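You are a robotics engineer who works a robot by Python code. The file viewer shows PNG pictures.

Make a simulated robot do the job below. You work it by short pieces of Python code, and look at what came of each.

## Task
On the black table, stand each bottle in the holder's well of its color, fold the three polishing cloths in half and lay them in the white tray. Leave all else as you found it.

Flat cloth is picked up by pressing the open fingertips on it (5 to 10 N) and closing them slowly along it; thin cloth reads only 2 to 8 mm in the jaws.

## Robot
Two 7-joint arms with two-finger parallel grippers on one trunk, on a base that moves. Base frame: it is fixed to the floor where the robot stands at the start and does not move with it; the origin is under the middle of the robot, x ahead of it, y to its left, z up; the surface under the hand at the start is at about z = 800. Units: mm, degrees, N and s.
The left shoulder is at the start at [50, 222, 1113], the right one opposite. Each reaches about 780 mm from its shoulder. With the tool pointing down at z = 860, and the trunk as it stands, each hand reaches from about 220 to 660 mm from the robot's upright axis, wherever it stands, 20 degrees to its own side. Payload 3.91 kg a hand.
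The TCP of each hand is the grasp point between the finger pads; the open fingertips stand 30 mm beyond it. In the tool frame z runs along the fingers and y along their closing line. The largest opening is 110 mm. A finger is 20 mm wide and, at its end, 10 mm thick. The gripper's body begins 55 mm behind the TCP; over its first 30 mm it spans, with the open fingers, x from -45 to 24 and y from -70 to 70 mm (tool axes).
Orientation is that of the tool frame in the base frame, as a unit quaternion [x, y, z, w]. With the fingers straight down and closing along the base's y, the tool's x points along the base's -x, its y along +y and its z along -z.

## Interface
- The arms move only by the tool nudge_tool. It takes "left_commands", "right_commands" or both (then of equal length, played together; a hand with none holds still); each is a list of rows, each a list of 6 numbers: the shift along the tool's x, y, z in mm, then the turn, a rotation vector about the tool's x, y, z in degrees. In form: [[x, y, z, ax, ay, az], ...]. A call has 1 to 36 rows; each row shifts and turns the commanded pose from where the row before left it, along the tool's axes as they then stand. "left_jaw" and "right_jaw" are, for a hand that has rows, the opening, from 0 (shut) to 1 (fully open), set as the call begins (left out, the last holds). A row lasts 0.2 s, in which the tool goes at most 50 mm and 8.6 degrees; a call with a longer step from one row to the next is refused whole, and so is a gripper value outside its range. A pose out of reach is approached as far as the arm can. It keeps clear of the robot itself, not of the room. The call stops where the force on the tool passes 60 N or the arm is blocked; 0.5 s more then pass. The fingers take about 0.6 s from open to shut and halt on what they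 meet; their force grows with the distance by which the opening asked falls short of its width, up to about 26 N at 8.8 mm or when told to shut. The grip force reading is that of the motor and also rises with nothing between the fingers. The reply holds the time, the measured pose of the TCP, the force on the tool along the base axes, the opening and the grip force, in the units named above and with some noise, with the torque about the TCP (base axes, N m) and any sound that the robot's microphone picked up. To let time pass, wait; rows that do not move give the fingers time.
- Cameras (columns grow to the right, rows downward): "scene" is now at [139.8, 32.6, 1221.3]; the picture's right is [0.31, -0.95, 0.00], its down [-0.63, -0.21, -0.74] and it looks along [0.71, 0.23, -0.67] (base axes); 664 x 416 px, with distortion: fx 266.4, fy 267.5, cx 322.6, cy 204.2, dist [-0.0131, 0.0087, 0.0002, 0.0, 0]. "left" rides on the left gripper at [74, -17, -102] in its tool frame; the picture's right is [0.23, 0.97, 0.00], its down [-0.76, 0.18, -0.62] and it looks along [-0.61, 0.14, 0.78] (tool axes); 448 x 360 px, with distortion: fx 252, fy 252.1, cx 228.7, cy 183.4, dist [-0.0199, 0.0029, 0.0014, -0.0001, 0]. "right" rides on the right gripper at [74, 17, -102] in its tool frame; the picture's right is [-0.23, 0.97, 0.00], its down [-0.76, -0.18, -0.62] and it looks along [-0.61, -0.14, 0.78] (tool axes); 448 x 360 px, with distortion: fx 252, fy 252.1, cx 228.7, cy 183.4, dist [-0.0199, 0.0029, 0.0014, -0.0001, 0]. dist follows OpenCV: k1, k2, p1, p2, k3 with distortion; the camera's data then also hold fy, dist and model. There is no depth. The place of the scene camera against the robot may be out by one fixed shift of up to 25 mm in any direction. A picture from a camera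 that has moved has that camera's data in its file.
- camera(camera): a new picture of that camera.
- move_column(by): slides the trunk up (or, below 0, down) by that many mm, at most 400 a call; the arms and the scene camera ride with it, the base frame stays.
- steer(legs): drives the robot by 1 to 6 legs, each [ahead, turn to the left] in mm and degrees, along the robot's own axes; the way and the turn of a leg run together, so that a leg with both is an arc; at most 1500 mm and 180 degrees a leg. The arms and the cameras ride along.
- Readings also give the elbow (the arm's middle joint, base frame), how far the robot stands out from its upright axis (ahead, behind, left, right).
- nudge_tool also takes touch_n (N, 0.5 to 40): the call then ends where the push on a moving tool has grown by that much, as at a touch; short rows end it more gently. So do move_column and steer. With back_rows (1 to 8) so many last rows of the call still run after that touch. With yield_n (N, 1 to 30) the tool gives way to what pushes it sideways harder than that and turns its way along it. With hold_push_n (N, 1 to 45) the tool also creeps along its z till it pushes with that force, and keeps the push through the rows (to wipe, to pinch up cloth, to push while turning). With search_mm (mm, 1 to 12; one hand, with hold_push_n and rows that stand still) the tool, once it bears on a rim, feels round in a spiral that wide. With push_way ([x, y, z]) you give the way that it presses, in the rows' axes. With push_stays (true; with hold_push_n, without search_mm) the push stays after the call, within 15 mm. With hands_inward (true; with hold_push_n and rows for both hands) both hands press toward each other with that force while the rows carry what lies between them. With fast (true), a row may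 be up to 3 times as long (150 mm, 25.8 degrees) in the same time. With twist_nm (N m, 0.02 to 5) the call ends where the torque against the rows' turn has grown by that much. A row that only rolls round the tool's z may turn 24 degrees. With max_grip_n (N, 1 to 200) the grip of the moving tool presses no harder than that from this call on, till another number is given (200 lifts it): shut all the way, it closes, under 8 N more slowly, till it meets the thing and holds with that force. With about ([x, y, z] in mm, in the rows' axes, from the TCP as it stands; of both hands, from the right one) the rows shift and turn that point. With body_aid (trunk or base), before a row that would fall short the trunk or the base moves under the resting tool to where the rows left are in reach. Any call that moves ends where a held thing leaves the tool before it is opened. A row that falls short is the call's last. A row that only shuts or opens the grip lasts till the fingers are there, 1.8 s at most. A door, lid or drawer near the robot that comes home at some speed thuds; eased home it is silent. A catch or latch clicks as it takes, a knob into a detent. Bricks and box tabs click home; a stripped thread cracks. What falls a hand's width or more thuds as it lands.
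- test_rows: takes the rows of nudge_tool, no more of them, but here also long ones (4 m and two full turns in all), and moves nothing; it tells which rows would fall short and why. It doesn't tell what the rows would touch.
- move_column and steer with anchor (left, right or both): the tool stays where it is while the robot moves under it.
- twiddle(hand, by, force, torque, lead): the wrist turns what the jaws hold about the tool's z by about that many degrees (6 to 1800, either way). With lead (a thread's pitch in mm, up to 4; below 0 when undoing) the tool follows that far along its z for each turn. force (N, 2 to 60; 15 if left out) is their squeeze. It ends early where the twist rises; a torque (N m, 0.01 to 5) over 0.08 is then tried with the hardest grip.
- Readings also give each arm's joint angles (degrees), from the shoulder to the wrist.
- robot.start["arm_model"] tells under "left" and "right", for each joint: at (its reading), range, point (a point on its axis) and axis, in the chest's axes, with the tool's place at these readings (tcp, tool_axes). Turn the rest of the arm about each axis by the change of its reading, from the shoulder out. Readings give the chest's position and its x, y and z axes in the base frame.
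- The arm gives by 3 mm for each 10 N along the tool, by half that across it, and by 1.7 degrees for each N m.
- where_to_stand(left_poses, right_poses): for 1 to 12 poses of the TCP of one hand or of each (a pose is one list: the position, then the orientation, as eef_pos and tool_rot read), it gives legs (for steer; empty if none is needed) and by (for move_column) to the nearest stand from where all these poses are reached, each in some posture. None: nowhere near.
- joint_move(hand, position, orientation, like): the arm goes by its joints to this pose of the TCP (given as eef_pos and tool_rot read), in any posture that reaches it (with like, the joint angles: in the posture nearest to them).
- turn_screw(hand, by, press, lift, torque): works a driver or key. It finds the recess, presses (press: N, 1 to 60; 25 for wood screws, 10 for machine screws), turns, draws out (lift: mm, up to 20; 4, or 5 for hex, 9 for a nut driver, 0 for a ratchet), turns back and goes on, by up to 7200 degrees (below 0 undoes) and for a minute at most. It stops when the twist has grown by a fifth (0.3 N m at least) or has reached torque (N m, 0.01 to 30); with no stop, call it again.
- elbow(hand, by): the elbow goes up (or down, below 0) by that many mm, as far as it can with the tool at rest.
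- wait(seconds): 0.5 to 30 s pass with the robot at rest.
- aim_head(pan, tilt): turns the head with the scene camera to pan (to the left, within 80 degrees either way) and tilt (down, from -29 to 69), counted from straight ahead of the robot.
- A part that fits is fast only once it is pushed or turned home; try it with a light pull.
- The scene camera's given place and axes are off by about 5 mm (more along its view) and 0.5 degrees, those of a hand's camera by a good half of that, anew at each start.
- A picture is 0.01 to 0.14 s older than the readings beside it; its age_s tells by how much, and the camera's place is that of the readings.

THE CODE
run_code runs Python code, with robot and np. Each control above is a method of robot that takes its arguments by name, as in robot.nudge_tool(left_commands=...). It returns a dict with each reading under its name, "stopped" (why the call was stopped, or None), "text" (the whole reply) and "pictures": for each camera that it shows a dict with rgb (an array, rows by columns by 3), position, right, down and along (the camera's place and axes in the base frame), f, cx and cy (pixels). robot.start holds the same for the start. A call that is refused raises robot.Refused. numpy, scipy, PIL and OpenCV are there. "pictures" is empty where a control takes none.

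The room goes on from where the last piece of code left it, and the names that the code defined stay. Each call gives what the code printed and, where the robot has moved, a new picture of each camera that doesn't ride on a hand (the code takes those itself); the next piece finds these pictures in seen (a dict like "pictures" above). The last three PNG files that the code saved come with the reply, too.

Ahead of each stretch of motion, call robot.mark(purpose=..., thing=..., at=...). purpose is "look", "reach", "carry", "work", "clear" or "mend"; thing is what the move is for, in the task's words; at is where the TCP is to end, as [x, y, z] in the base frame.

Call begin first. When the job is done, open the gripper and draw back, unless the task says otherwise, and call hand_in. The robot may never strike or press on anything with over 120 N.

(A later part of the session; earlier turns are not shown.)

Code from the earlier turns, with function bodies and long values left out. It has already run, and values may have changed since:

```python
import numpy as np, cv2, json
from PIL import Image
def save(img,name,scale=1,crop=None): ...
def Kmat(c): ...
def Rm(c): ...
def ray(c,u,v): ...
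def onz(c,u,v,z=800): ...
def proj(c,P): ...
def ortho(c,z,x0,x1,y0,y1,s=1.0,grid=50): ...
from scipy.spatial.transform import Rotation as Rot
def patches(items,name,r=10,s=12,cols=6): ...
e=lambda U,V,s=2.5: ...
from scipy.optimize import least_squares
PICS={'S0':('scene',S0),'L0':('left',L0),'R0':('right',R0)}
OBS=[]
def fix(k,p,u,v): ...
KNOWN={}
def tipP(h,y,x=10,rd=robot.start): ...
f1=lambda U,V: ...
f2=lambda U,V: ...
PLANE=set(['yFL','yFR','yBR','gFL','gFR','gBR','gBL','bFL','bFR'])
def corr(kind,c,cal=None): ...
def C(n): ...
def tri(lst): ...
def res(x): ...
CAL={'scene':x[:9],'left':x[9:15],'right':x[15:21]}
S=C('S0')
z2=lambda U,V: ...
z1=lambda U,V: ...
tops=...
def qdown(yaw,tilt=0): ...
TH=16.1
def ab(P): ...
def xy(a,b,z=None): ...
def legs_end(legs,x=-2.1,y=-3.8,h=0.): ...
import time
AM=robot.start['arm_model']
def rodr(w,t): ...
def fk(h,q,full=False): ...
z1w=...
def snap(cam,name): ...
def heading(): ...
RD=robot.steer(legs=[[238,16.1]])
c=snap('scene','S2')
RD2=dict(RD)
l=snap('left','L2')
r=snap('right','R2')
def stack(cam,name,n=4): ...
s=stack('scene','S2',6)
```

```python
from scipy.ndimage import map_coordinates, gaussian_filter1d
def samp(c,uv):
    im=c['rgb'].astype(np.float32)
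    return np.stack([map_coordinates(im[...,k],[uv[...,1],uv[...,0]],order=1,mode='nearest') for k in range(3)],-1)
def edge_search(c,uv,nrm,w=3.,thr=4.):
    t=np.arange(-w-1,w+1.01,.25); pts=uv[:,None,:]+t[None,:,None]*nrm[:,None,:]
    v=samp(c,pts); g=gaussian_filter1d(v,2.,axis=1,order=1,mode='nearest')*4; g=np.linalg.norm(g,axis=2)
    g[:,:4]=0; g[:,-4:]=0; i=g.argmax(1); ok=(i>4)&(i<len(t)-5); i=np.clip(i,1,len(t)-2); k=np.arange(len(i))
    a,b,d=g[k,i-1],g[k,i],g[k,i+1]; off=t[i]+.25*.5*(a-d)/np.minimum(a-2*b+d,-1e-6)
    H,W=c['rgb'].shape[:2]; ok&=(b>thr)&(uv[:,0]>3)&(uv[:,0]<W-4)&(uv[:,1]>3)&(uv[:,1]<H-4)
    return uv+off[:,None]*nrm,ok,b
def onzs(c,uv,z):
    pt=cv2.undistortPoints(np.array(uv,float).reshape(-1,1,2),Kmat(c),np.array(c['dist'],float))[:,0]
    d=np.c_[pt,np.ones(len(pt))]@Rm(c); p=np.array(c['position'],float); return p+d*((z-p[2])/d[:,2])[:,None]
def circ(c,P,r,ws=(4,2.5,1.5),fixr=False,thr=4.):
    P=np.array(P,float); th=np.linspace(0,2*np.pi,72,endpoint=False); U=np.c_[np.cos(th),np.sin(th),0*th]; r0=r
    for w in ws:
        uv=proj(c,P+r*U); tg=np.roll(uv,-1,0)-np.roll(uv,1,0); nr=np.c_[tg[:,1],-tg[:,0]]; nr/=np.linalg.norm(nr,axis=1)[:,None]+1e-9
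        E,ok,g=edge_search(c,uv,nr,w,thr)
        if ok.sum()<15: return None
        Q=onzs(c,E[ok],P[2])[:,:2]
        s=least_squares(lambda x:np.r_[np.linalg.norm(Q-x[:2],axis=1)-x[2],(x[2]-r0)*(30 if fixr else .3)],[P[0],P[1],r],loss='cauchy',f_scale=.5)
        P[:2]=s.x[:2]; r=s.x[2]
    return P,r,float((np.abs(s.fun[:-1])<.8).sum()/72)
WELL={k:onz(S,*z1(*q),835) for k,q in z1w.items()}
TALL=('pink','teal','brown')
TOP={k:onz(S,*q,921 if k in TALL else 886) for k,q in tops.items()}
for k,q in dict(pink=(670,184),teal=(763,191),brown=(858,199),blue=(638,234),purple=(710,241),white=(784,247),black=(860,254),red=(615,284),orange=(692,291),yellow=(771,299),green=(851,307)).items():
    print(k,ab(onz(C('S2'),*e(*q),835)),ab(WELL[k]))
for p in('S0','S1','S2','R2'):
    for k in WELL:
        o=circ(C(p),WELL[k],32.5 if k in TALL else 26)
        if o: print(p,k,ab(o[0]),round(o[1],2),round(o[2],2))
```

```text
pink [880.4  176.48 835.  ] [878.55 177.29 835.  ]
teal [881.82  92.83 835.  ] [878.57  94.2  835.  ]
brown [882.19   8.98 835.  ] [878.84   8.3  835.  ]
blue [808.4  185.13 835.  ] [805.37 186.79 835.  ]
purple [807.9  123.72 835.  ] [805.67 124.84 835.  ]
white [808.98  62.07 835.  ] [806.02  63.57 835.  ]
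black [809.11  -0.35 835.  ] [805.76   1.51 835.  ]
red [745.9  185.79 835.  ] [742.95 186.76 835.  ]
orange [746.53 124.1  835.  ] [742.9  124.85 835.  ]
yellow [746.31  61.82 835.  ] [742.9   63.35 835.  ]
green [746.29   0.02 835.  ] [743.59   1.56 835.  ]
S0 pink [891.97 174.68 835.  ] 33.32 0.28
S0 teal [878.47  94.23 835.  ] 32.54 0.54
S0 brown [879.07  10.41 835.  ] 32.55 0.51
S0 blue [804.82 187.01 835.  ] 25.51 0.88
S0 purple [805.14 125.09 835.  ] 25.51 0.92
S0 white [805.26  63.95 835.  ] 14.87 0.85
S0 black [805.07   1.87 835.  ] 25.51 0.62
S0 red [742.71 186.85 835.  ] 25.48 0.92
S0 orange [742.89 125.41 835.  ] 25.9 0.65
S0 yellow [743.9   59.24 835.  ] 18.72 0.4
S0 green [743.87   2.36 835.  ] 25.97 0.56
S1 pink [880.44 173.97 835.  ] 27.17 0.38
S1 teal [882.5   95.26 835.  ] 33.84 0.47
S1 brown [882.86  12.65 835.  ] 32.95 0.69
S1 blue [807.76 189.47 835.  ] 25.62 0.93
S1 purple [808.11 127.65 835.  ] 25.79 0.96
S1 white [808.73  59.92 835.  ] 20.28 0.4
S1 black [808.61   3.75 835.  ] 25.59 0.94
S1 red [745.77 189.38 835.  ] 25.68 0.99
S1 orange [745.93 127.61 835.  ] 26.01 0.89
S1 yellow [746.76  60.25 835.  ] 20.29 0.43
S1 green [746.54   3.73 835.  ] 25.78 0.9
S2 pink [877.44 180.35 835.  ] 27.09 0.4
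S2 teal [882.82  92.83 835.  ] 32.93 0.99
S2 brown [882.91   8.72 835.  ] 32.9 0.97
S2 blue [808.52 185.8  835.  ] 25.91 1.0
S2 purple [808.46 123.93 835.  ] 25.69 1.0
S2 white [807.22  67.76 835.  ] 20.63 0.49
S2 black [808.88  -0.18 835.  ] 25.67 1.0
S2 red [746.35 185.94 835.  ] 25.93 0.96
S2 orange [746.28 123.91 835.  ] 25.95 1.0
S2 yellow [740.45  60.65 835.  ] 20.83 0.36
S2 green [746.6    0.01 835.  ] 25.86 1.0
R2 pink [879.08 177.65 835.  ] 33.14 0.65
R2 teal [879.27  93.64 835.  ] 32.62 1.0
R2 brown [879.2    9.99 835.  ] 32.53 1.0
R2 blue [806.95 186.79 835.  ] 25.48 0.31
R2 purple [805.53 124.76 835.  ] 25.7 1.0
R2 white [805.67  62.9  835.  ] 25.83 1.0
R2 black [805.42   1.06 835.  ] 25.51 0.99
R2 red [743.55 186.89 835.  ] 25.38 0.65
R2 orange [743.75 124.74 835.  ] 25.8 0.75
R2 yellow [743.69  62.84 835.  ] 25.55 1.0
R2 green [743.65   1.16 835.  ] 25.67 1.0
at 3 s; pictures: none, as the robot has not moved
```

```python
def corr(kind,c,cal=None):
    q=(cal or CAL)[kind]; R=Rm(c); d=dict(c)
    d['position']=np.array(c['position'],float)+R.T@q[:3]+(q[6:9] if kind=='scene' else 0)
    d['right'],d['down'],d['along']=Rot.from_rotvec(np.radians(q[3:6])).as_matrix()@R; return d
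def setobs(n,p,u,v,s):
    global OBS
    OBS=[o for o in OBS if not(o[0]==n and o[1]==p)]+[[n,p,float(u),float(v),s]]
OBS=[o for o in OBS if not o[0].startswith('hFR')]
for o in OBS:
    if o[0].endswith('T'): o[0]='T'+o[0][:-1]
PT={}
for k in WELL: PT['W'+k]=WELL[k].copy(); PT['T'+k]=TOP[k].copy()
def addcirc(n,p,r,P=None,ws=(2.5,1.5,1.5),minf=.5,tol=1.2,s=.2,verbose=True):
    c=C(p); o=circ(c,PT[n] if P is None else P,r,ws)
    if o and o[2]>=minf and abs(o[1]-r)<tol:
        u,v=proj(c,o[0])[0]; setobs(n,p,u,v,s/o[2]**2); 
        if verbose: print(p,n,ab(o[0]),round(o[1],2),round(o[2],2))
        return o
    if verbose: print(p,n,'rejected',None if not o else (ab(o[0]),round(o[1],2),round(o[2],2)))
offs={'S0':(0,0),'S1':(3,2.5),'S2':(3.5,-1),'R2':(.5,-.3)}
for p,(da,db) in offs.items():
    for k in WELL: addcirc('W'+k,p,32.7 if k in TALL else 25.7,WELL[k]+xy(da,db,0),ws=(1.5,1.5,1.5),minf=.7,verbose=False)
for k,uv in tops.items(): setobs('T'+k,'S0',*uv,.5)
z3=lambda U,V:(105+(U+.5)/6-.5,15+(V+.5)/6-.5)
for k,q in dict(brown=z3(122,92),yellow=z3(328,107),pink=z3(524,83),teal=z3(162,281),blue=z3(442,441),red=z3(325,558),white=z3(574,709),orange=e(441,459),green=e(1057,459),black=e(1062,593)).items(): setobs('T'+k,'S2',*q,.5)
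setobs('Twhite','L2',*e(44,306),.6);setobs('Tred','L2',*e(318,456),.6);setobs('Twhite','R2',*e(1026,78),.6);setobs('Tgreen','R2',*e(196,163),.6)
for n,p,q in[('yBR','L2',(224,285)),('yBL','L2',(754,383)),('yBL','S2',(192,360)),('yFR','S2',(369,729)),('gFL','S2',(466,762)),('gFR','S2',(963,826)),('gBR','S2',(965,442)),('gBL','S2',(599,407)),('bFL','S2',(1083,862)),('gBR','R2',(385,235)),('gBL','R2',(857,103)),('bBL','R2',(286,245)),('bBR','S2',(1458,498)),('yFR','S1',(373,493)),('gFL','S1',(461,491)),('gFR','S1',(847,441)),('gBR','S1',(798,225)),('gBL','S1',(496,254)),('bFL','S1',(933,439)),('bFR','S1',(1279,393)),('bBR','S1',(1143,194)),('Tpurple','S1',(1340,241))]:
    setobs(n,p,*e(*q),.7)
PLANE|={'yBL','bBL','bBR'}
for n,P,uv in [('f5',tipP('right',60,rd=RD2),z3(888,139)),('f6',tipP('right',-60,rd=RD2),z3(1604,189)),('f7',tipP('left',-60,rd=RD2),e(168,301))]:
    KNOWN[n]=(P,1.2); setobs(n,'S2',*uv,.8)
PERR={}
def bundle(verbose=True):
    global CAL,ZC,ZH,PERR
    names=sorted(set(o[0] for o in OBS)); pics=sorted(set(o[1] for o in OBS)); hp=[p for p in pics if PICS[p][0]!='scene']
    X0=[]
    for n in names:
        if n in KNOWN: X0.append(KNOWN[n][0])
        elif n in PT: X0.append(PT[n])
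        else: o=[o for o in OBS if o[0]==n][0]; X0.append(onz(C(o[1]),o[2],o[3],804))
    X0=np.array(X0); idx={n:i for i,n in enumerate(names)}
    by={p:(np.array([idx[o[0]] for o in OBS if o[1]==p]),np.array([o[2:5] for o in OBS if o[1]==p])) for p in pics}
    grp=[[idx[n] for n in names if n in PLANE],[idx[n] for n in names if n[0]=='W'],[idx[n] for n in names if n[0]=='T' and n[1:] not in TALL],[idx[n] for n in names if n[0]=='T' and n[1:] in TALL]]
    nb=25+6*len(pics)
    def res(x,split=False):
        cal={'scene':x[:9],'left':x[9:15],'right':x[15:21]}; X=x[nb:].reshape(-1,3); r=[]; pe=x[25:nb].reshape(-1,6)
        for j,p in enumerate(pics):
            c=corr(*PICS[p],cal); c['position']=c['position']+pe[j,:3]; c['right'],c['down'],c['along']=Rot.from_rotvec(np.radians(pe[j,3:])).as_matrix()@Rm(c)
            i,o=by[p]; r.append(((proj(c,X[i])-o[:,:2])/o[:,2:]).ravel())
        if split: return r
        for n,(P,s) in KNOWN.items():
            if n in idx: r.append((X[idx[n]]-P)/s)
        for g,z,s in zip(grp,x[21:25],(1,.1,.2,.2)): r.append((X[g,2]-z)/s)
        r+=[x[:9]/[3,3,5,.35,.35,.35,12,12,12],x[9:15]/[1.7,1.7,2.5,.2,.2,.2],x[15:21]/[1.7,1.7,2.5,.2,.2,.2],(pe/[.4,.4,.4,.06,.06,.06]).ravel()]
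        return np.concatenate(r)
    sol=least_squares(res,np.r_[CAL['scene'],CAL['left'],CAL['right'],804,835,886,921,np.zeros(6*len(pics)),X0.ravel()],loss='soft_l1',f_scale=2.,x_scale='jac',max_nfev=25)
    x=sol.x; CAL={'scene':x[:9],'left':x[9:15],'right':x[15:21]}
    for n,P in zip(names,x[nb:].reshape(-1,3)): PT[n]=P
    PERR=dict(zip(pics,x[25:nb].reshape(-1,6)))
    if verbose:
        print(CAL,'z:',x[21:25],'cost',sol.cost,len(sol.fun))
        for p,r in zip(pics,res(x,True)):
            r=r.reshape(-1,2); print(p,'rms %.2f'%np.sqrt((r**2).mean()),PERR[p],[(names[i],np.round(q,1).tolist()) for i,q in zip(by[p][0],r) if np.abs(q).max()>2.5])
    return x
t0=time.time(); bundle(); print(time.time()-t0)
for n in sorted(PT): print(n,ab(PT[n]))
```

```text
{'scene': array([ 2.02, -1.95,  3.79,  0.22,  0.24,  0.14, -9.99, -4.21, -9.11]), 'left': array([ 0.26,  1.14, -1.49,  0.07, -0.11,  0.02]), 'right': array([-0.71, -0.83, -1.16,  0.04,  0.16, -0.17])} z: [804.27 835.54 886.57 922.29] cost 16.26762233968537 332
L0 rms 0.35 [-0.04  0.09  0.03  0.   -0.02  0.  ] []
L2 rms 0.34 [ 0.08 -0.05  0.03  0.    0.01 -0.  ] []
R0 rms 0.37 [ 0.1  -0.07  0.    0.02  0.01 -0.01] []
R2 rms 0.25 [-0.17  0.   -0.01 -0.01  0.   -0.  ] []
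S0 rms 0.31 [-0.02 -0.04  0.06 -0.01  0.02  0.02] []
S1 rms 0.38 [-0.07 -0.14  0.03 -0.01 -0.02 -0.02] []
S2 rms 0.32 [ 0.09  0.18 -0.1   0.03  0.01  0.  ] []
1.5202217102050781
Tblack [ 499.43 -125.22  886.57]
Tblue [732.73 295.85 886.57]
Tbrown [843.14 437.42 922.29]
Tgreen [ 582.04 -127.57  886.54]
Torange [533.09 209.28 886.57]
Tpink [867.19 310.86 922.29]
Tpurple [ 461.89 -452.47  886.59]
Tred [677.86 306.39 886.54]
Tteal [745.4  369.54 922.29]
Twhite [629.95 213.16 886.62]
Tyellow [912.15 420.49 886.57]
Wblack [804.38   1.45 835.55]
Wblue [804.53 186.35 835.54]
Wbrown [877.99  10.24 835.54]
Wgreen [742.67   1.63 835.54]
Worange [742.75 124.86 835.54]
Wpink [878.09 177.04 835.54]
Wpurple [804.51 124.8  835.54]
Wred [742.7  186.46 835.54]
Wteal [878.13  93.73 835.54]
Wwhite [804.68  63.17 835.54]
Wyellow [742.75  63.16 835.54]
bBL [ 644.02 -151.2   804.27]
bBR [ 651.07 -423.65  804.24]
bFL [ 392.56 -156.14  804.23]
bFR [ 399.34 -424.68  804.23]
f1 [451.72 371.36 957.17]
f2 [418.13 256.41 957.53]
f3 [ 406.74    6.43 1042.  ]
f4 [ 373.54 -108.71 1041.97]
f5 [ 619.26   88.51 1041.91]
f6 [ 619.81  -32.1  1042.03]
f7 [560.77 330.63 957.07]
gBL [644.45 176.76 804.76]
gBR [652.08 -91.83 803.67]
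gFL [394.   173.26 804.33]
gFR [400.22 -95.78 804.15]
tFR [ 364.17 -489.45  796.65]
yBL [646.52 508.06 804.23]
yBR [652.01 237.73 804.33]
yFL [394.84 501.47 804.32]
yFR [402.21 233.21 804.44]
at 3 s; pictures: none, as the robot has not moved
```

```python
def drawc(im,c,P,r,col,s,off=(0,0),ax=None):
    th=np.linspace(0,2*np.pi,60); ax=np.array([0,0,1.]) if ax is None else np.array(ax); e1=np.cross(ax,[0.3,1,0]); e1/=np.linalg.norm(e1); e2=np.cross(ax,e1)
    uv=proj(c,np.array(P)+r*(np.outer(np.cos(th),e1)+np.outer(np.sin(th),e2))); cv2.polylines(im,[(((uv-off+.5)*s-.5)*16).astype(np.int32)],True,col,1,cv2.LINE_AA,4)
def view(c,P,rpx,s,circles):
    u,v=np.round(proj(c,P)[0]).astype(int); a=cv2.copyMakeBorder(c['rgb'],300,300,300,300,cv2.BORDER_CONSTANT)[v-rpx+300:v+rpx+300,u-rpx+300:u+rpx+300]
    a=cv2.resize(a,None,fx=s,fy=s,interpolation=cv2.INTER_CUBIC)
    for q in circles: drawc(a,c,q[0],q[1],q[2],s,(u-rpx,v-rpx),*q[3:])
    return a
GEO={False:dict(H=85.5,r=14,h1=56,h2=63,rc=10),True:dict(H=121.3,r=18.5,h1=87,h2=96,rc=13.5)}
def bmodel(k,T=None):
    g=GEO[k in TALL]; T=PT['T'+k] if T is None else T; B=T-[0,0,g['H']]
    return [(B,g['r'],(255,0,255)),(B+[0,0,g['h1']],g['r'],(0,255,255)),(B+[0,0,g['h2']],g['rc'],(255,255,0)),(T,g['rc'],(255,0,0))]
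t=[view(C(p),PT['T'+k]-[0,0,50],45,6,bmodel(k)) for p,k in[('L2','white'),('R2','white'),('L2','red'),('S2','pink'),('S2','teal'),('S2','orange')]]
Image.fromarray(np.vstack([np.hstack(t[:3]),np.hstack(t[3:])])).save('b.png')
for p in('S2','R2'):
    for k in('white','yellow','pink'):
        o=circ(C(p),PT['W'+k],20 if k in TALL else 15,(2,1.5)); print(p,k,ab(o[0]),o[1:])
for p,k in[('L2','white'),('R2','white'),('L2','red'),('S2','pink'),('S2','teal'),('S2','yellow'),('S2','brown')]:
    o=circ(C(p),PT['T'+k],GEO[k in TALL]['rc'],(2,1.5)); print(p,k,ab(o[0]),o[1:])
save(view(C('R2'),PT['Wwhite'],70,9,[]),'w.png')
```

```text
S2 white [804.93  63.12 835.54] (np.float64(15.275553599646223), 1.0)
S2 yellow [743.18  63.24 835.54] (np.float64(15.096592584997577), 1.0)
S2 pink [878.85 177.07 835.54] (np.float64(21.8082641286949), 0.8888888888888888)
R2 white [804.77  63.1  835.54] (np.float64(15.136847030191907), 1.0)
R2 yellow [743.17  63.16 835.54] (np.float64(15.076452694962864), 1.0)
R2 pink [878.5  177.59 835.54] (np.float64(22.017355518940505), 0.75)
L2 white [630.95 213.16 886.62] (np.float64(9.901807501402693), 0.7638888888888888)
R2 white [630.57 213.45 886.62] (np.float64(9.830621499780248), 1.0)
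L2 red [678.67 306.58 886.54] (np.float64(9.963603594257005), 0.875)
S2 pink [870.12 312.16 922.29] (np.float64(14.74032107008807), 0.9166666666666666)
S2 teal [747.11 371.04 922.29] (np.float64(14.510526811548235), 0.7777777777777778)
S2 yellow [916.   423.04 886.57] (np.float64(9.778660599251065), 0.9305555555555556)
S2 brown [846.22 438.63 922.29] (np.float64(14.878273690409086), 0.7361111111111112)
at 3 s; pictures: b.png, w.png
```

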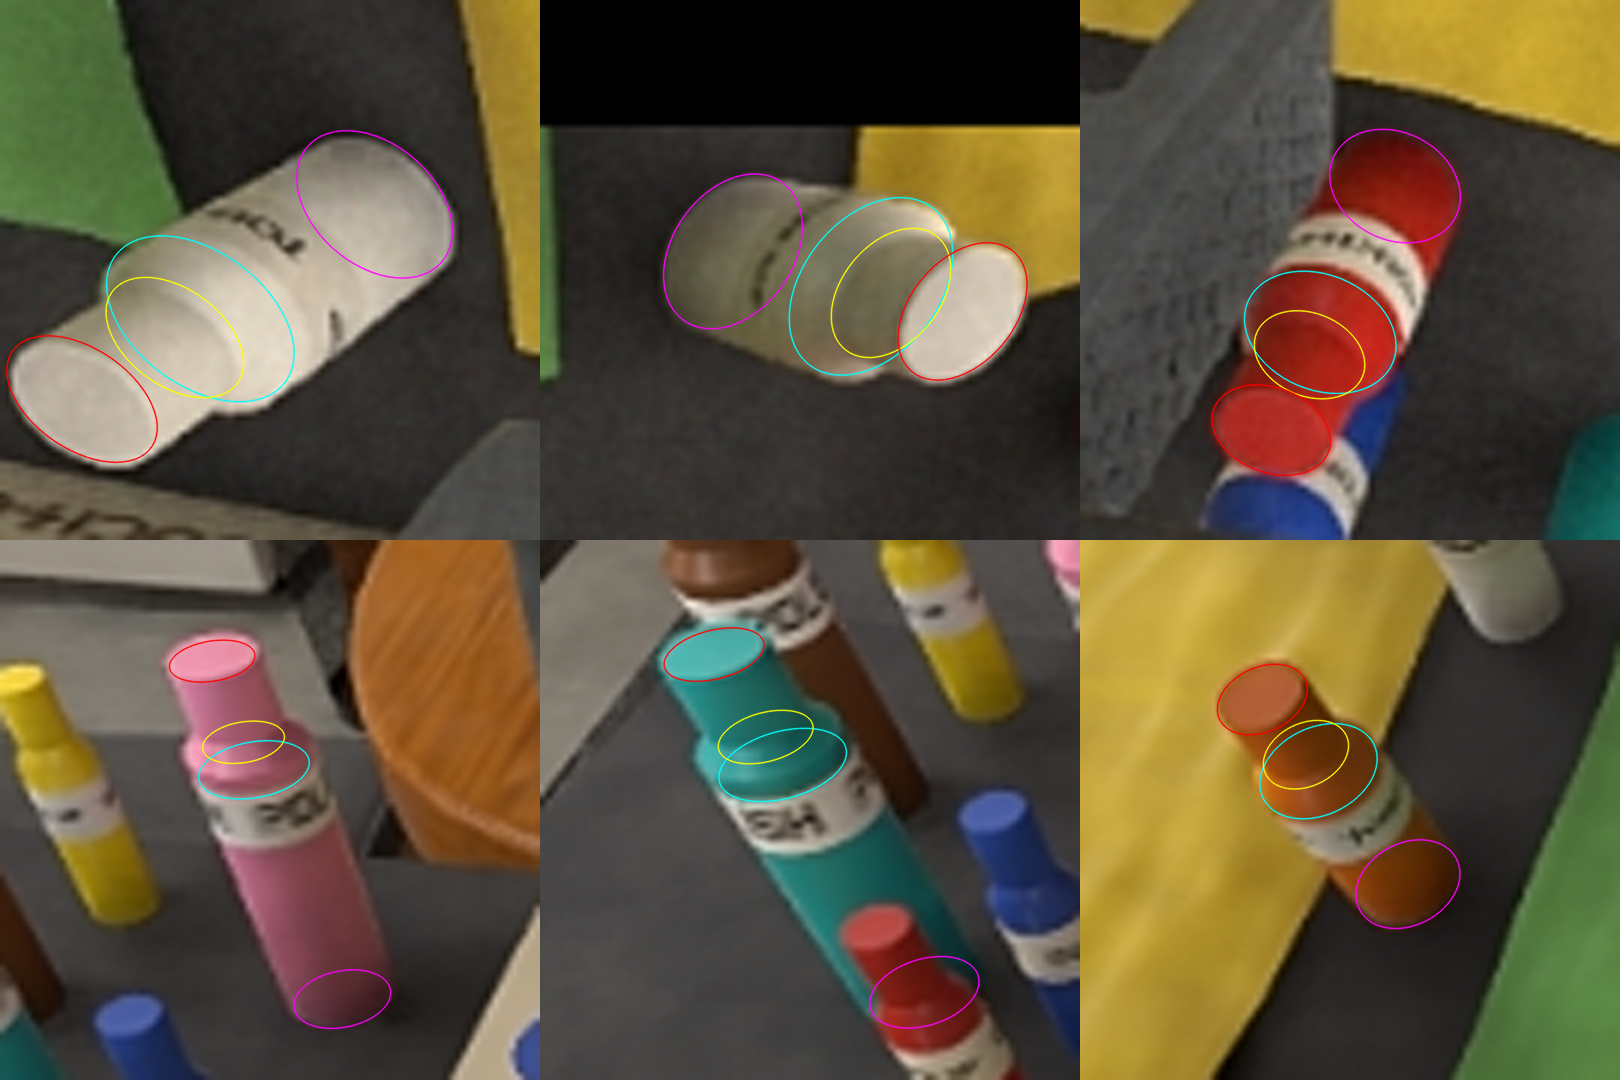

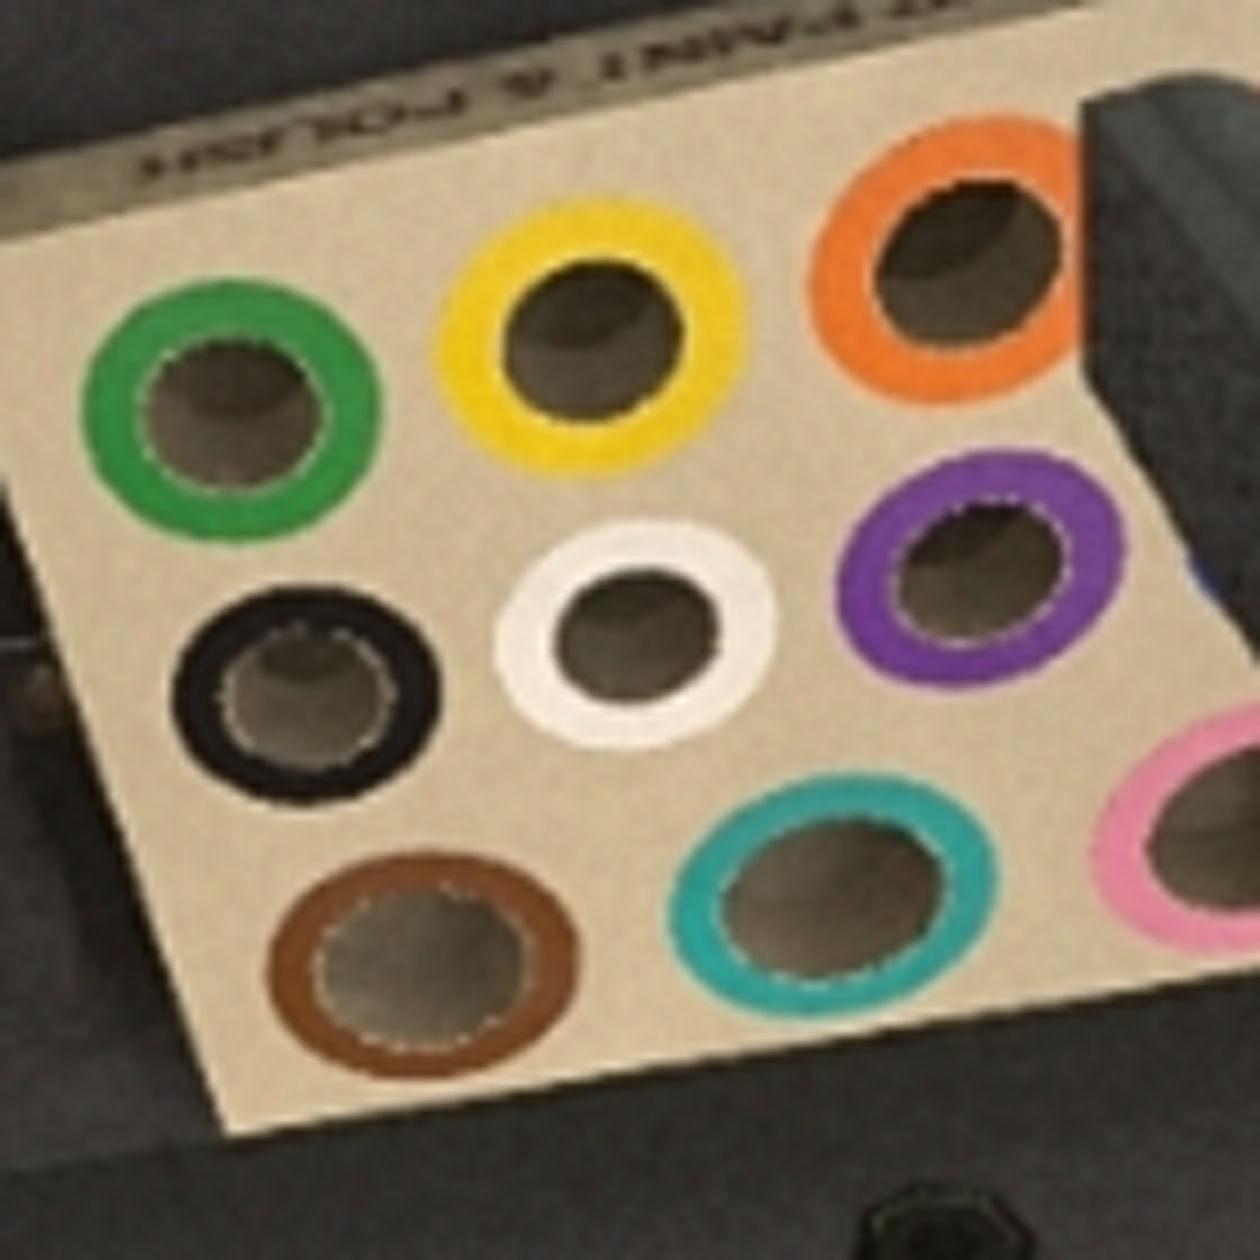

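```python
def contour(c,B,ax,g,parts='blct',hmax=None):
    ax=np.array(ax,float); ax/=np.linalg.norm(ax); d=np.array(c['position'])-B; e1=d-(d@ax)*ax; D=np.linalg.norm(e1); e1/=D; e2=np.cross(ax,e1)
    P=[];Tg=[];lab=[]
    def line(r,h0,h1,n,l):
        a=np.arccos(min(r/D,.999))
        for s in(-1,1):
            for h in np.linspace(h0,h1,n): P.append(B+h*ax+r*(np.cos(a)*e1+s*np.sin(a)*e2)); Tg.append(ax); lab.append(l)
    def arc(r,h,a0,a1,n,l):
        for a in np.linspace(a0,a1,n): P.append(B+h*ax+r*(np.cos(a)*e1+np.sin(a)*e2)); Tg.append(-np.sin(a)*e1+np.cos(a)*e2); lab.append(l)
    if 'b' in parts: arc(g['r'],0,-1.25,1.25,24,'b')
    if 'l' in parts: line(g['r'],3,(hmax or g['h1']-3),22,'l')
    if 'c' in parts: line(g['rc'],g['h2']+8,g['H']-2,8,'c')
    if 't' in parts: arc(g['rc'],g['H'],0,2*np.pi*35/36,36,'t')
    return np.array(P),np.array(Tg),np.array(lab)
def fitb(views,fn,x0,prior,ws=(4,2.5,1.5,1.5),thr=4.):
    # views: list of (cam,key,parts); fn(x,key)->(B,ax,g)
    x=np.array(x0,float); x0=x.copy()
    for w in ws:
        M=[]
        for c,key,parts in views:
            P,Tg,lab=contour(c,*fn(x,key),parts); uv=proj(c,P); tg=proj(c,P+Tg*.1)-uv; nr=np.c_[tg[:,1],-tg[:,0]]; nr/=np.linalg.norm(nr,axis=1)[:,None]+1e-12
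            E,ok,gr=edge_search(c,uv,nr,w,thr)
            if 'mask' in c:
                iu=np.clip(np.round(E).astype(int),0,[c['mask'].shape[1]-1,c['mask'].shape[0]-1]); ok&=c['mask'][iu[:,1],iu[:,0]]
            M.append((E,ok,nr))
        def res(x):
            r=[((proj(c,contour(c,*fn(x,key),parts)[0])-E)*nr).sum(1)[ok] for (c,key,parts),(E,ok,nr) in zip(views,M)]
            return np.r_[np.concatenate(r),(x-x0)/prior*.3]
        s=least_squares(res,x,loss='cauchy',f_scale=.4); x=s.x
    r=s.fun[:-len(x)]
    return x,M,(int((np.abs(r)<.6).sum()),len(r),float(np.median(np.abs(r))))
ZT=801.
for tall,vs in[(False,[('L2','white'),('R2','white'),('R2','green'),('L2','red'),('S2','orange'),('S2','white'),('S2','green'),('S2','yellow'),('S0','yellow'),('S0','orange'),('L0','orange'),('R0','green'),('R0','purple'),('S0','purple'),('S1','purple'),('S2','blue'),('S0','blue'),('S2','red'),('S0','red'),('S2','black'),('R0','black')]),(True,[(p,k) for p in('S0','S1','S2') for k in TALL])]:
    ks=sorted(set(k for p,k in vs)); g0=GEO[tall]
    if tall: g0.update(r=20.5,rc=14.5,h1=92,h2=98)
    def fn(x,k):
        i=ks.index(k); g=dict(g0,r=x[0],rc=x[1],H=x[2]); return np.r_[x[4+2*i:6+2*i],x[3]],[0,0,1],g
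    x0=np.r_[g0['r'],g0['rc'],g0['H'],ZT,np.concatenate([PT['T'+k][:2] for k in ks])]
    x,M,q=fitb([(C(p),k,'blct') for p,k in vs],fn,x0,np.r_[2,2,3,2,np.full(2*len(ks),3)],ws=(2.5,2,1.5))
    print(x[:4],q); g0.update(r=x[0],rc=x[1],H=x[2])
    for k in ks: B=fn(x,k)[0]; print(k,ab(B),ab(PT['T'+k])); PT['B'+k]=B
def bm(k): return bmodel(k,PT['B'+k]+[0,0,GEO[k in TALL]['H']])
GEO[False].update(h1=58,h2=64)
t=[view(C(p),PT['T'+k]-[0,0,50],45,6,bm(k)) for p,k in[('L2','white'),('R2','white'),('L2','red'),('S2','pink'),('S2','teal'),('S2','orange')]]
Image.fromarray(np.vstack([np.hstack(t[:3]),np.hstack(t[3:])])).save('b.png')
```

```text
[ 14.07   9.93  85.31 801.71] (2135, 2385, 0.19408938782951524)
black [ 499.61 -125.62  801.71] [ 499.43 -125.22  886.57]
blue [733.2  296.52 801.71] [732.73 295.85 886.57]
green [ 582.94 -128.21  801.71] [ 582.04 -127.57  886.54]
orange [533.57 209.28 801.71] [533.09 209.28 886.57]
purple [ 462.13 -452.21  801.71] [ 461.89 -452.47  886.59]
red [678.55 306.83 801.71] [677.86 306.39 886.54]
white [630.78 213.41 801.71] [629.95 213.16 886.62]
yellow [914.76 421.93 801.71] [912.15 420.49 886.57]
[ 21.02  14.9  120.69 801.43] (779, 885, 0.1764874806962835)
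brown [845.77 438.41 801.43] [843.14 437.42 922.29]
pink [870.62 312.34 801.43] [867.19 310.86 922.29]
teal [747.54 371.53 801.43] [745.4  369.54 922.29]
at 3 s; pictures: b.png
```

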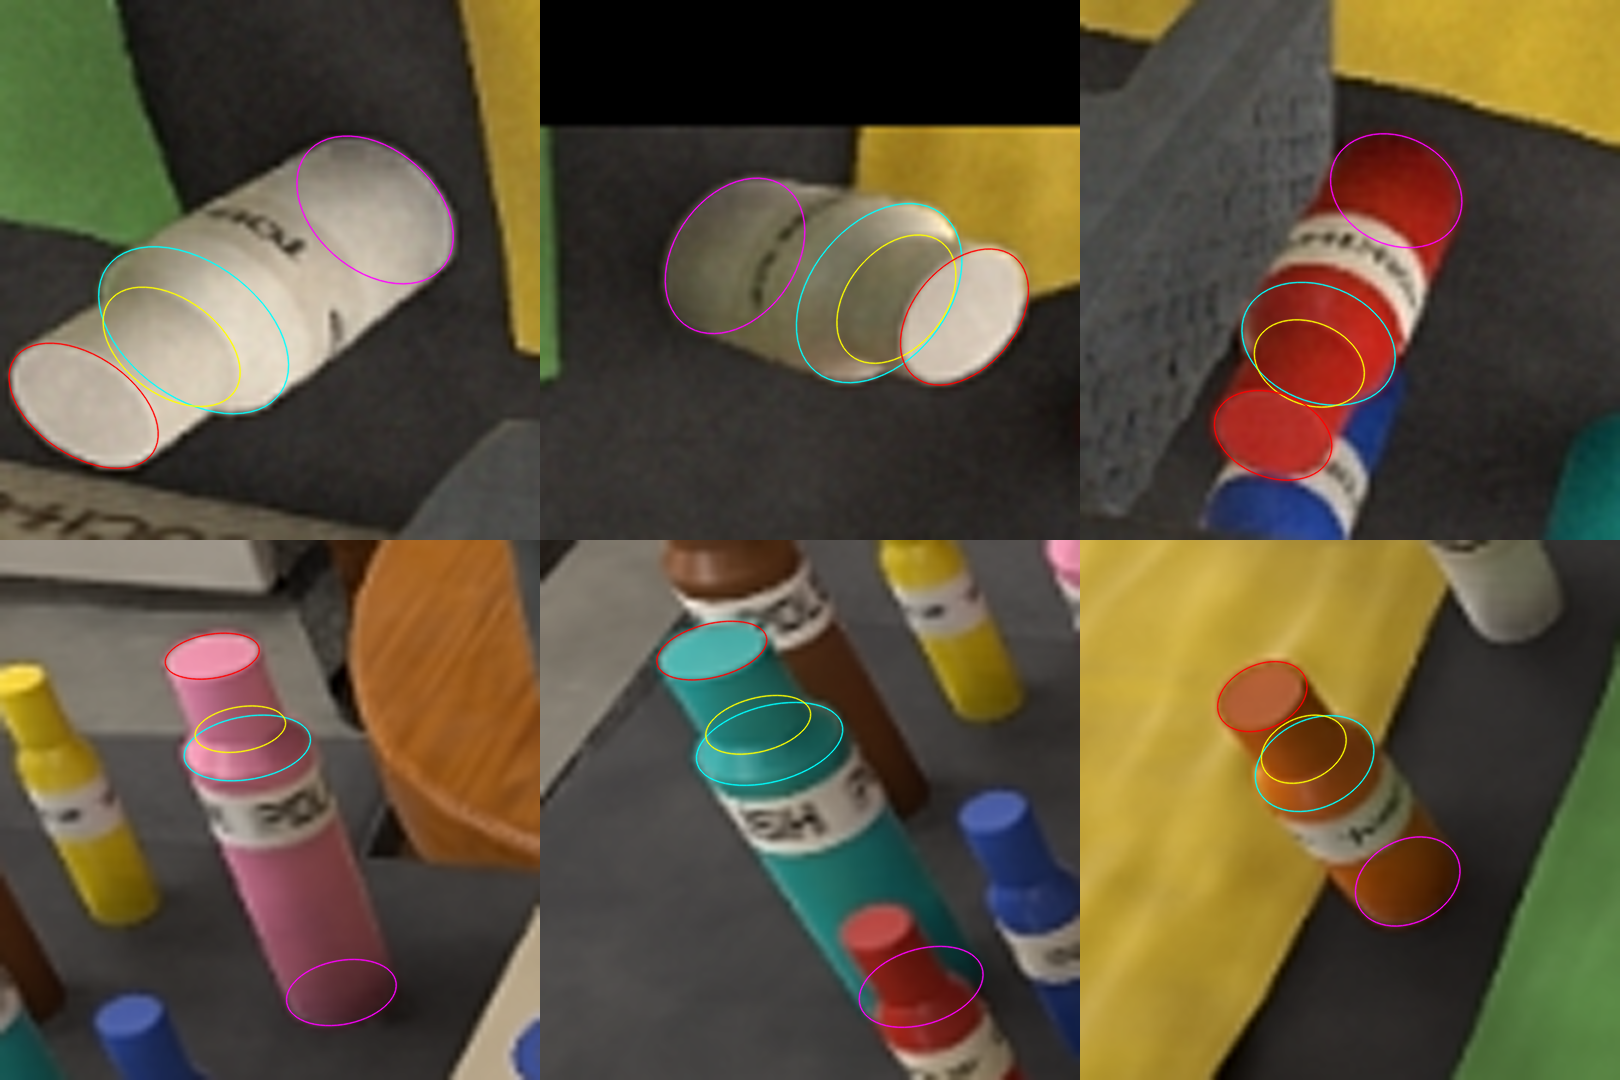

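```python
from scipy.spatial.transform import Slerp
GEO[True].update(h1=88,h2=96)
def RT(yaw,tilt=0,roll=0):  # yaw from the table's depth axis; fingers lean toward yaw; roll about the tool's z
    return (Rot.from_euler('z',TH+yaw,degrees=True)*Rot.from_euler('y',-tilt,degrees=True)*Rot.from_quat([0,1,0,0])*Rot.from_euler('z',roll,degrees=True))
def pose(h): 
    return np.array(RD[h+'_eef_pos'],float),Rot.from_quat(RD[h+'_tool_rot'])
def dense(wps,rad=40):
    # wps: list of (P,R[,radius]); rounded polyline with blended orientation
    P=[np.array(w[0],float) for w in wps]; R=[w[1] for w in wps]; n=len(P); out=[]
    L=[max(np.linalg.norm(P[i+1]-P[i]),1e-6) for i in range(n-1)]
    def at(i,f): return P[i]+f*(P[i+1]-P[i]),R[i]*Rot.from_rotvec(f*(R[i].inv()*R[i+1]).as_rotvec())
    rr=[0]+[(wps[i][2] if len(wps[i])>2 else rad) for i in range(1,n-1)]+[0]
    fa=[0]*n; fb=[0]*n
    for i in range(n-1):
        s=min(1,L[i]/max(rr[i]+rr[i+1],1e-9)); fb[i]=rr[i]*s/L[i]; fa[i+1]=rr[i+1]*s/L[i]
    for i in range(n-1):
        for f in np.linspace(fb[i],1-fa[i+1],25): out.append(at(i,f))
        if i+1<n-1 and rr[i+1]>0:
            (p0,r0),(p2,r2)=at(i,1-fa[i+1]),at(i+1,fb[i+1]); v0=(R[i+1].inv()*r0).as_rotvec(); v2=(R[i+1].inv()*r2).as_rotvec()
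            for t in np.linspace(0,1,20)[1:-1]: out.append(((1-t)**2*p0+2*t*(1-t)*P[i+1]+t*t*p2,R[i+1]*Rot.from_rotvec((1-t)**2*v0+t*t*v2)))
    return out
def plen(D,v,w):
    return np.r_[0,np.cumsum([max(np.linalg.norm(D[i+1][0]-D[i][0])/v,np.degrees((D[i][1].inv()*D[i+1][1]).magnitude())/w,1e-9) for i in range(len(D)-1)])]
def ease(n):
    w=np.ones(n)
    if n>=3: w[0]=.55; w[-1]=.4
    if n>=5: w[-2]=.8
    return np.r_[0,np.cumsum(w)]/w.sum()
def nrows(S):
    n=1
    while np.diff(ease(n)).max()*S>1: n+=1
    return n
def resample(D,s,n):
    out=[]
    for t in ease(n)*s[-1]:
        i=min(max(np.searchsorted(s,t)-1,0),len(D)-2); f=np.clip((t-s[i])/(s[i+1]-s[i]),0,1)
        out.append((D[i][0]+f*(D[i+1][0]-D[i][0]),D[i][1]*Rot.from_rotvec(f*(D[i][1].inv()*D[i+1][1]).as_rotvec())))
    return out
def torows(Q): return [np.r_[Q[i][1].inv().apply(Q[i+1][0]-Q[i][0]),np.degrees((Q[i][1].inv()*Q[i+1][1]).as_rotvec())].round(3).tolist() for i in range(len(Q)-1)]
def plan(paths,v=46,w=8,rad=40):
    D={h:dense([pose(h)]+list(p),rad) for h,p in paths.items()}; Sx={h:plen(D[h],v,w) for h in D}; n=max(nrows(s[-1]) for s in Sx.values())
    return {h+'_commands':torows(resample(D[h],Sx[h],n)) for h in D}
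def test(paths):
    k={h+'_commands':torows([pose(h)]+[w[:2] for w in p]) for h,p in paths.items()}
    return robot.test_rows(**k)['text']
def brief(hs=('left','right')):
    print('t',RD['time_s'],'stopped',RD['stopped'],'chest',ab(RD['chest position']))
    for h in hs: print(' ',h,ab(RD[h+'_eef_pos']),'F',RD[h+'_force'],'w',RD[h+'_gripper_width'],RD[h+'_finger_force'],'q',RD[h+'_joint angles'],'elbow',ab(RD[h+'_elbow']).round())
    known=('time_s','left_','right_','trunk travel','robot x','stands out','chest','head pan')
    for ln in RD['text'].split('\n'):
        if not ln.startswith(known): print('  >',ln)
def do(**k):
    global RD
    RD=robot.nudge_tool(**k); brief([h for h in('left','right') if h+'_commands' in k]); return RD
GOFF=21. # grasp point on the bottle's axis, along the tool's z from the TCP
def gz(k): return GEO[k in TALL]['H']-(9.5 if k in TALL else 8)
def tcp_for(k,B,R,up=0): return np.array(B)+[0,0,gz(k)+up]-R.apply([0,0,GOFF])
def toch(P,R):
    A=np.array(RD['chest axes']); return A@(np.array(P)-RD['chest position']),A@R.as_matrix()
def frch(P): return np.array(RD['chest axes']).T@P+RD['chest position']
def ik(h,P,R,q0,ez=None,wq=.02):
    p,Rc=toch(P,R); rg=np.array(AM[h]['range']); q0=np.array(q0,float)
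    def res(q):
        f,Rf,pts,_=fk(h,q,True); r=np.r_[f-p,200*Rot.from_matrix(Rf.T@Rc).as_rotvec(),wq*(q-q0)]
        return r if ez is None else np.r_[r,.2*(frch(pts[3])[2]-ez)]
    s=least_squares(res,np.clip(q0,rg[:,0]+1,rg[:,1]-1),bounds=(rg[:,0],rg[:,1])); return s.x,np.linalg.norm(s.fun[:6]),ab(frch(fk(h,s.x,True)[2][3]))
def WB(k): return np.r_[PT['W'+k][:2],805]
for k,py,wy,tl in[('purple',36,36,25),('purple',60,36,25),('purple',15,36,25),('black',25,26,15),('green',25,26,15)]:
    R1,R2_=RT(py,tl),RT(wy,tl); B=PT['B'+k]
    wp=[(tcp_for(k,B,R1,70),R1),(tcp_for(k,B,R1),R1),(tcp_for(k,B,R1,110),R1),(tcp_for(k,WB(k),R2_,110),R2_),(tcp_for(k,WB(k),R2_),R2_)]
    print(k,py,test({'right':wp})); q=RD['right_joint angles']
    for P,R in wp: q,er,el=ik('right',P,R,q); print('   ',q.round(),round(er,1),el.round())
```

```text
purple 36 right hand would fall short: row 1, 2 (row 1: joint 4 at its end (1 is at the shoulder); short by 211.0 mm and 18.0 degrees; another posture of the arm reaches the last pose; with body_aid the robot looks for a place from which the rows are in reach)
    [115. 130. -95. 132. 101. -90. -31.] 0.0 [ 121. -494. 1035.]
    [ 114.  135. -110.  132.   91.  -80.  -37.] 0.0 [ 106. -479. 1026.]
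    [117. 127. -88. 131. 106. -97. -27.] 0.0 [ 137. -505. 1040.]
    [101. -15. -94.  42.  93. -70.  22.] 0.0 [ 558. -157. 1165.]
    [  90.  -15. -101.   44.   87.  -59.   25.] 0.0 [ 564. -159. 1109.]
purple 60 every row is in reach
    [117. 125. -98. 124. 107. -97. -55.] 0.0 [ 147. -511. 1041.]
    [ 116.  128. -111.  124.   99.  -86.  -61.] 0.0 [ 133. -500. 1033.]
    [ 119.  121.  -92.  123.  112. -103.  -50.] 0.0 [ 162. -519. 1045.]
    [102. -15. -98.  42.  97. -68.  22.] 0.0 [ 557. -157. 1170.]
    [  91.  -15. -104.   44.   91.  -58.   25.] 0.0 [ 563. -158. 1115.]
purple 15 right hand would fall short: row 1, 2, 3, 4 (row 1: joint 4 at its end (1 is at the shoulder); short by 225.0 mm and 13.0 degrees; another posture of the arm reaches the last pose; with body_aid the robot looks for a place from which the rows are in reach)
    [112. 134. -93. 139.  94. -86.  -8.] 0.0 [ 105. -484. 1040.]
    [ 111.  138. -109.  139.   82.  -74.  -13.] 0.0 [  90. -468. 1032.]
    [114. 129. -84. 137. 100. -93.  -5.] 0.0 [ 122. -497. 1044.]
    [ 99. -15. -91.  42.  90. -71.  22.] 0.1 [ 559. -158. 1159.]
    [ 89. -14. -98.  44.  84. -61.  25.] 0.0 [ 564. -160. 1103.]
black 25 right hand would fall short: row 1, 2, 3 (row 1: joint 4 at its end (1 is at the shoulder); short by 14.0 mm and 2.0 degrees; another posture of the arm reaches the last pose; with body_aid the robot looks for a place from which the rows are in reach)
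    [ 99.  38. -86. 144.  89. -88.  81.] 11.6 [ 524. -423. 1153.]
    [ 85.  38. -93. 144.  70. -88.  82.] 13.1 [ 527. -421. 1089.]
    [ 99.  39. -75. 144.  97. -94.  81.] 3.3 [ 522. -424. 1157.]
    [ 97.   2. -85.  57.  86. -85.  29.] 0.0 [ 576. -245. 1153.]
    [ 87.   3. -91.  59.  80. -75.  31.] 0.0 [ 579. -251. 1098.]
green 25 every row is in reach
    [101.  42. -93. 132.  86. -82.  66.] 0.0 [ 511. -439. 1159.]
    [  93.   42. -100.  132.   72.  -77.   68.] 0.0 [ 517. -437. 1122.]
    [105.  42. -88. 130.  93. -86.  64.] 0.0 [ 507. -438. 1176.]
    [102.   9. -90.  78.  91. -83.  43.] 0.0 [ 572. -283. 1173.]
    [ 92.  10. -97.  80.  82. -73.  46.] 0.0 [ 578. -285. 1119.]
at 3 s; pictures: scene
```

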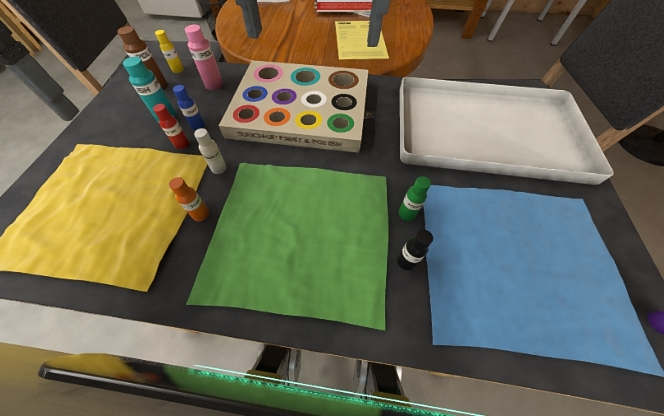

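```python
k='purple'; R1=RT(50,25); B=PT['B'+k]
wp=[(xy(630,-300,1030),RT(25,12),150),(tcp_for(k,B,R1,75),R1,50),(tcp_for(k,B,R1),R1)]
rows=plan({'right':wp}); t=robot.test_rows(**rows)['text']; print(len(rows['right_commands']),t)
if 'every row' in t:
    robot.mark(purpose="reach",thing="purple bottle",at=wp[-1][0].tolist())
    do(**rows,right_jaw=0.5); print('target',ab(wp[-1][0]),np.degrees((pose('right')[1].inv()*R1).as_rotvec()))
    c=stack('right','Rp1',3); save(view(c,B+[0,0,50],110,5,bm(k)),'v.png')
```

```text
15 every row is in reach
t 6.5 stopped None chest [ 231.02  -32.23 1113.4 ]
  right [ 456.83 -459.72  897.6 ] F [4.7, 1.0, -0.9] w 54.7 0.0 q [101.4, 128.3, -104.8, 127.1, 100.6, -73.8, -53.0] elbow [ 117. -500. 1075.]
  > right joints allow a turn about the tool's z of: [230.0, -120.0]
target [ 456.43 -459.01  898.05] [-0.14  0.    0.01]
at 7 s; pictures: scene, v.png
```

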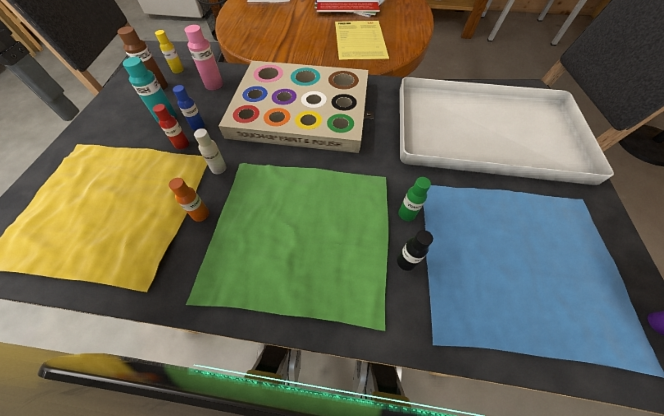

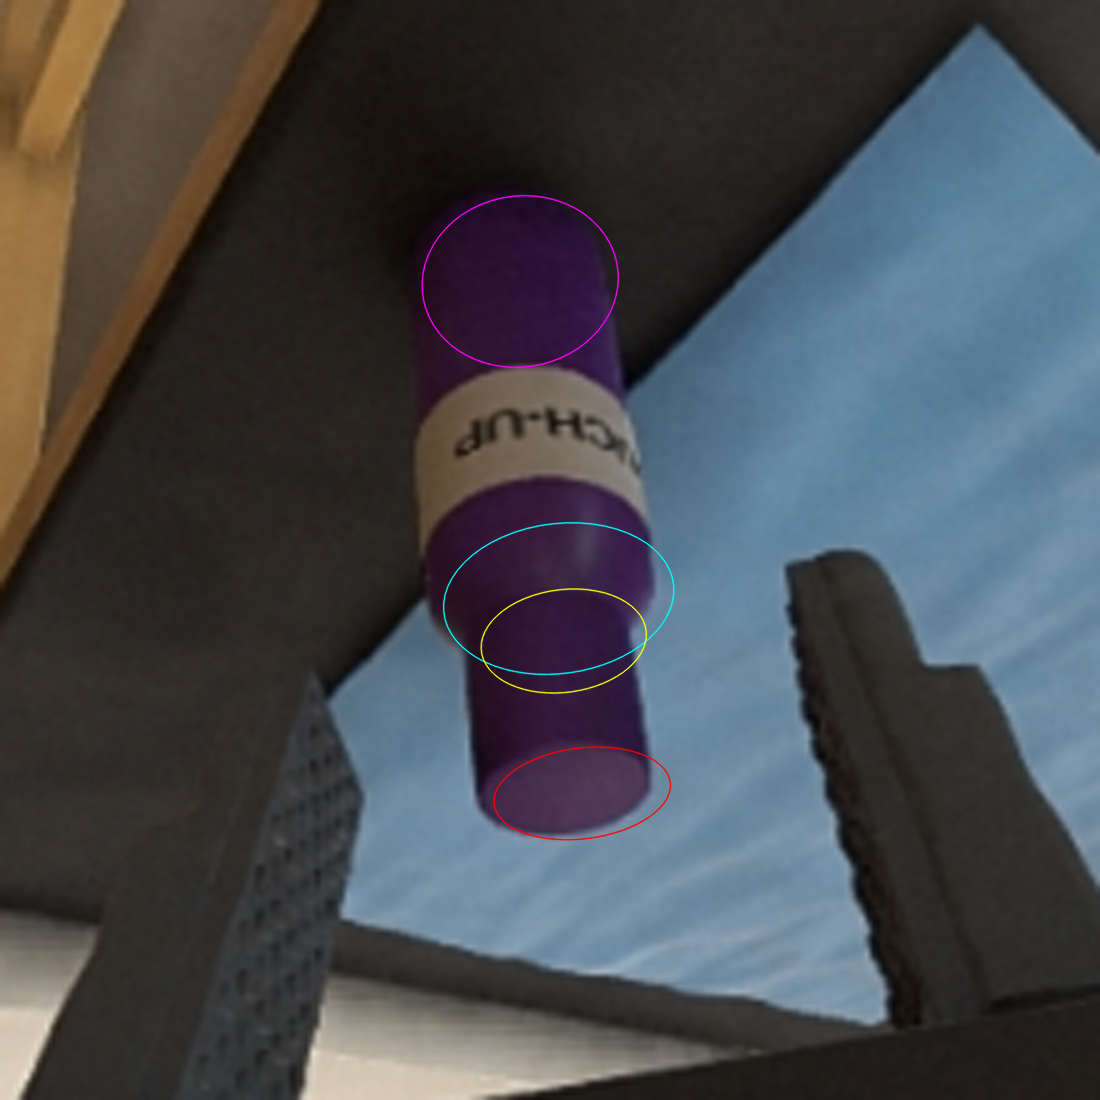

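```python
def fit_stand(c,k,B0,ws=(6,3,1.5,1.5),parts='blct',thr=2.):
    g=GEO[k in TALL]
    x,M,q=fitb([(c,0,parts)],lambda x,_:(x,[0,0,1],g),B0,np.array([5,5,1.5]),ws,thr); return x,q
def intool(h,P): p,R=pose(h); return R.inv().apply(np.array(P)-p)
def fingers(c,h,a,off,s):
    p,R=pose(h); w=RD[h+'_gripper_width']/2
    for sy in(-1,1):
        pts=p+R.apply([[10,sy*w,-10],[10,sy*w,30],[-10,sy*w,30],[-10,sy*w,-10]]); uv=proj(c,pts)
        cv2.polylines(a,[(((uv-off+.5)*s-.5)*16).astype(np.int32)],False,(0,255,0),1,cv2.LINE_AA,4)
Bn,q=fit_stand(c,k,B); print(ab(Bn),ab(B),q,'G in tool',intool('right',Bn+[0,0,gz(k)]))
a=view(c,B+[0,0,50],110,5,bmodel(k,Bn+[0,0,GEO[False]['H']])); off=np.round(proj(c,B+[0,0,50])[0])-110; fingers(c,'right',a,off,5); save(a,'v.png'); print(off)
print(ab(onz(c,*(off+e(979,24,5)),804.2)),ab(PT['bFR']))
```

```text
[ 463.11 -453.96  801.13] [ 462.13 -452.21  801.71] (97, 115, 0.15108690420628604) G in tool [ 0.44 -1.06 20.94]
[117.   7.]
[ 400.38 -428.85  804.2 ] [ 399.34 -424.68  804.23]
at 7 s; pictures: v.png
```

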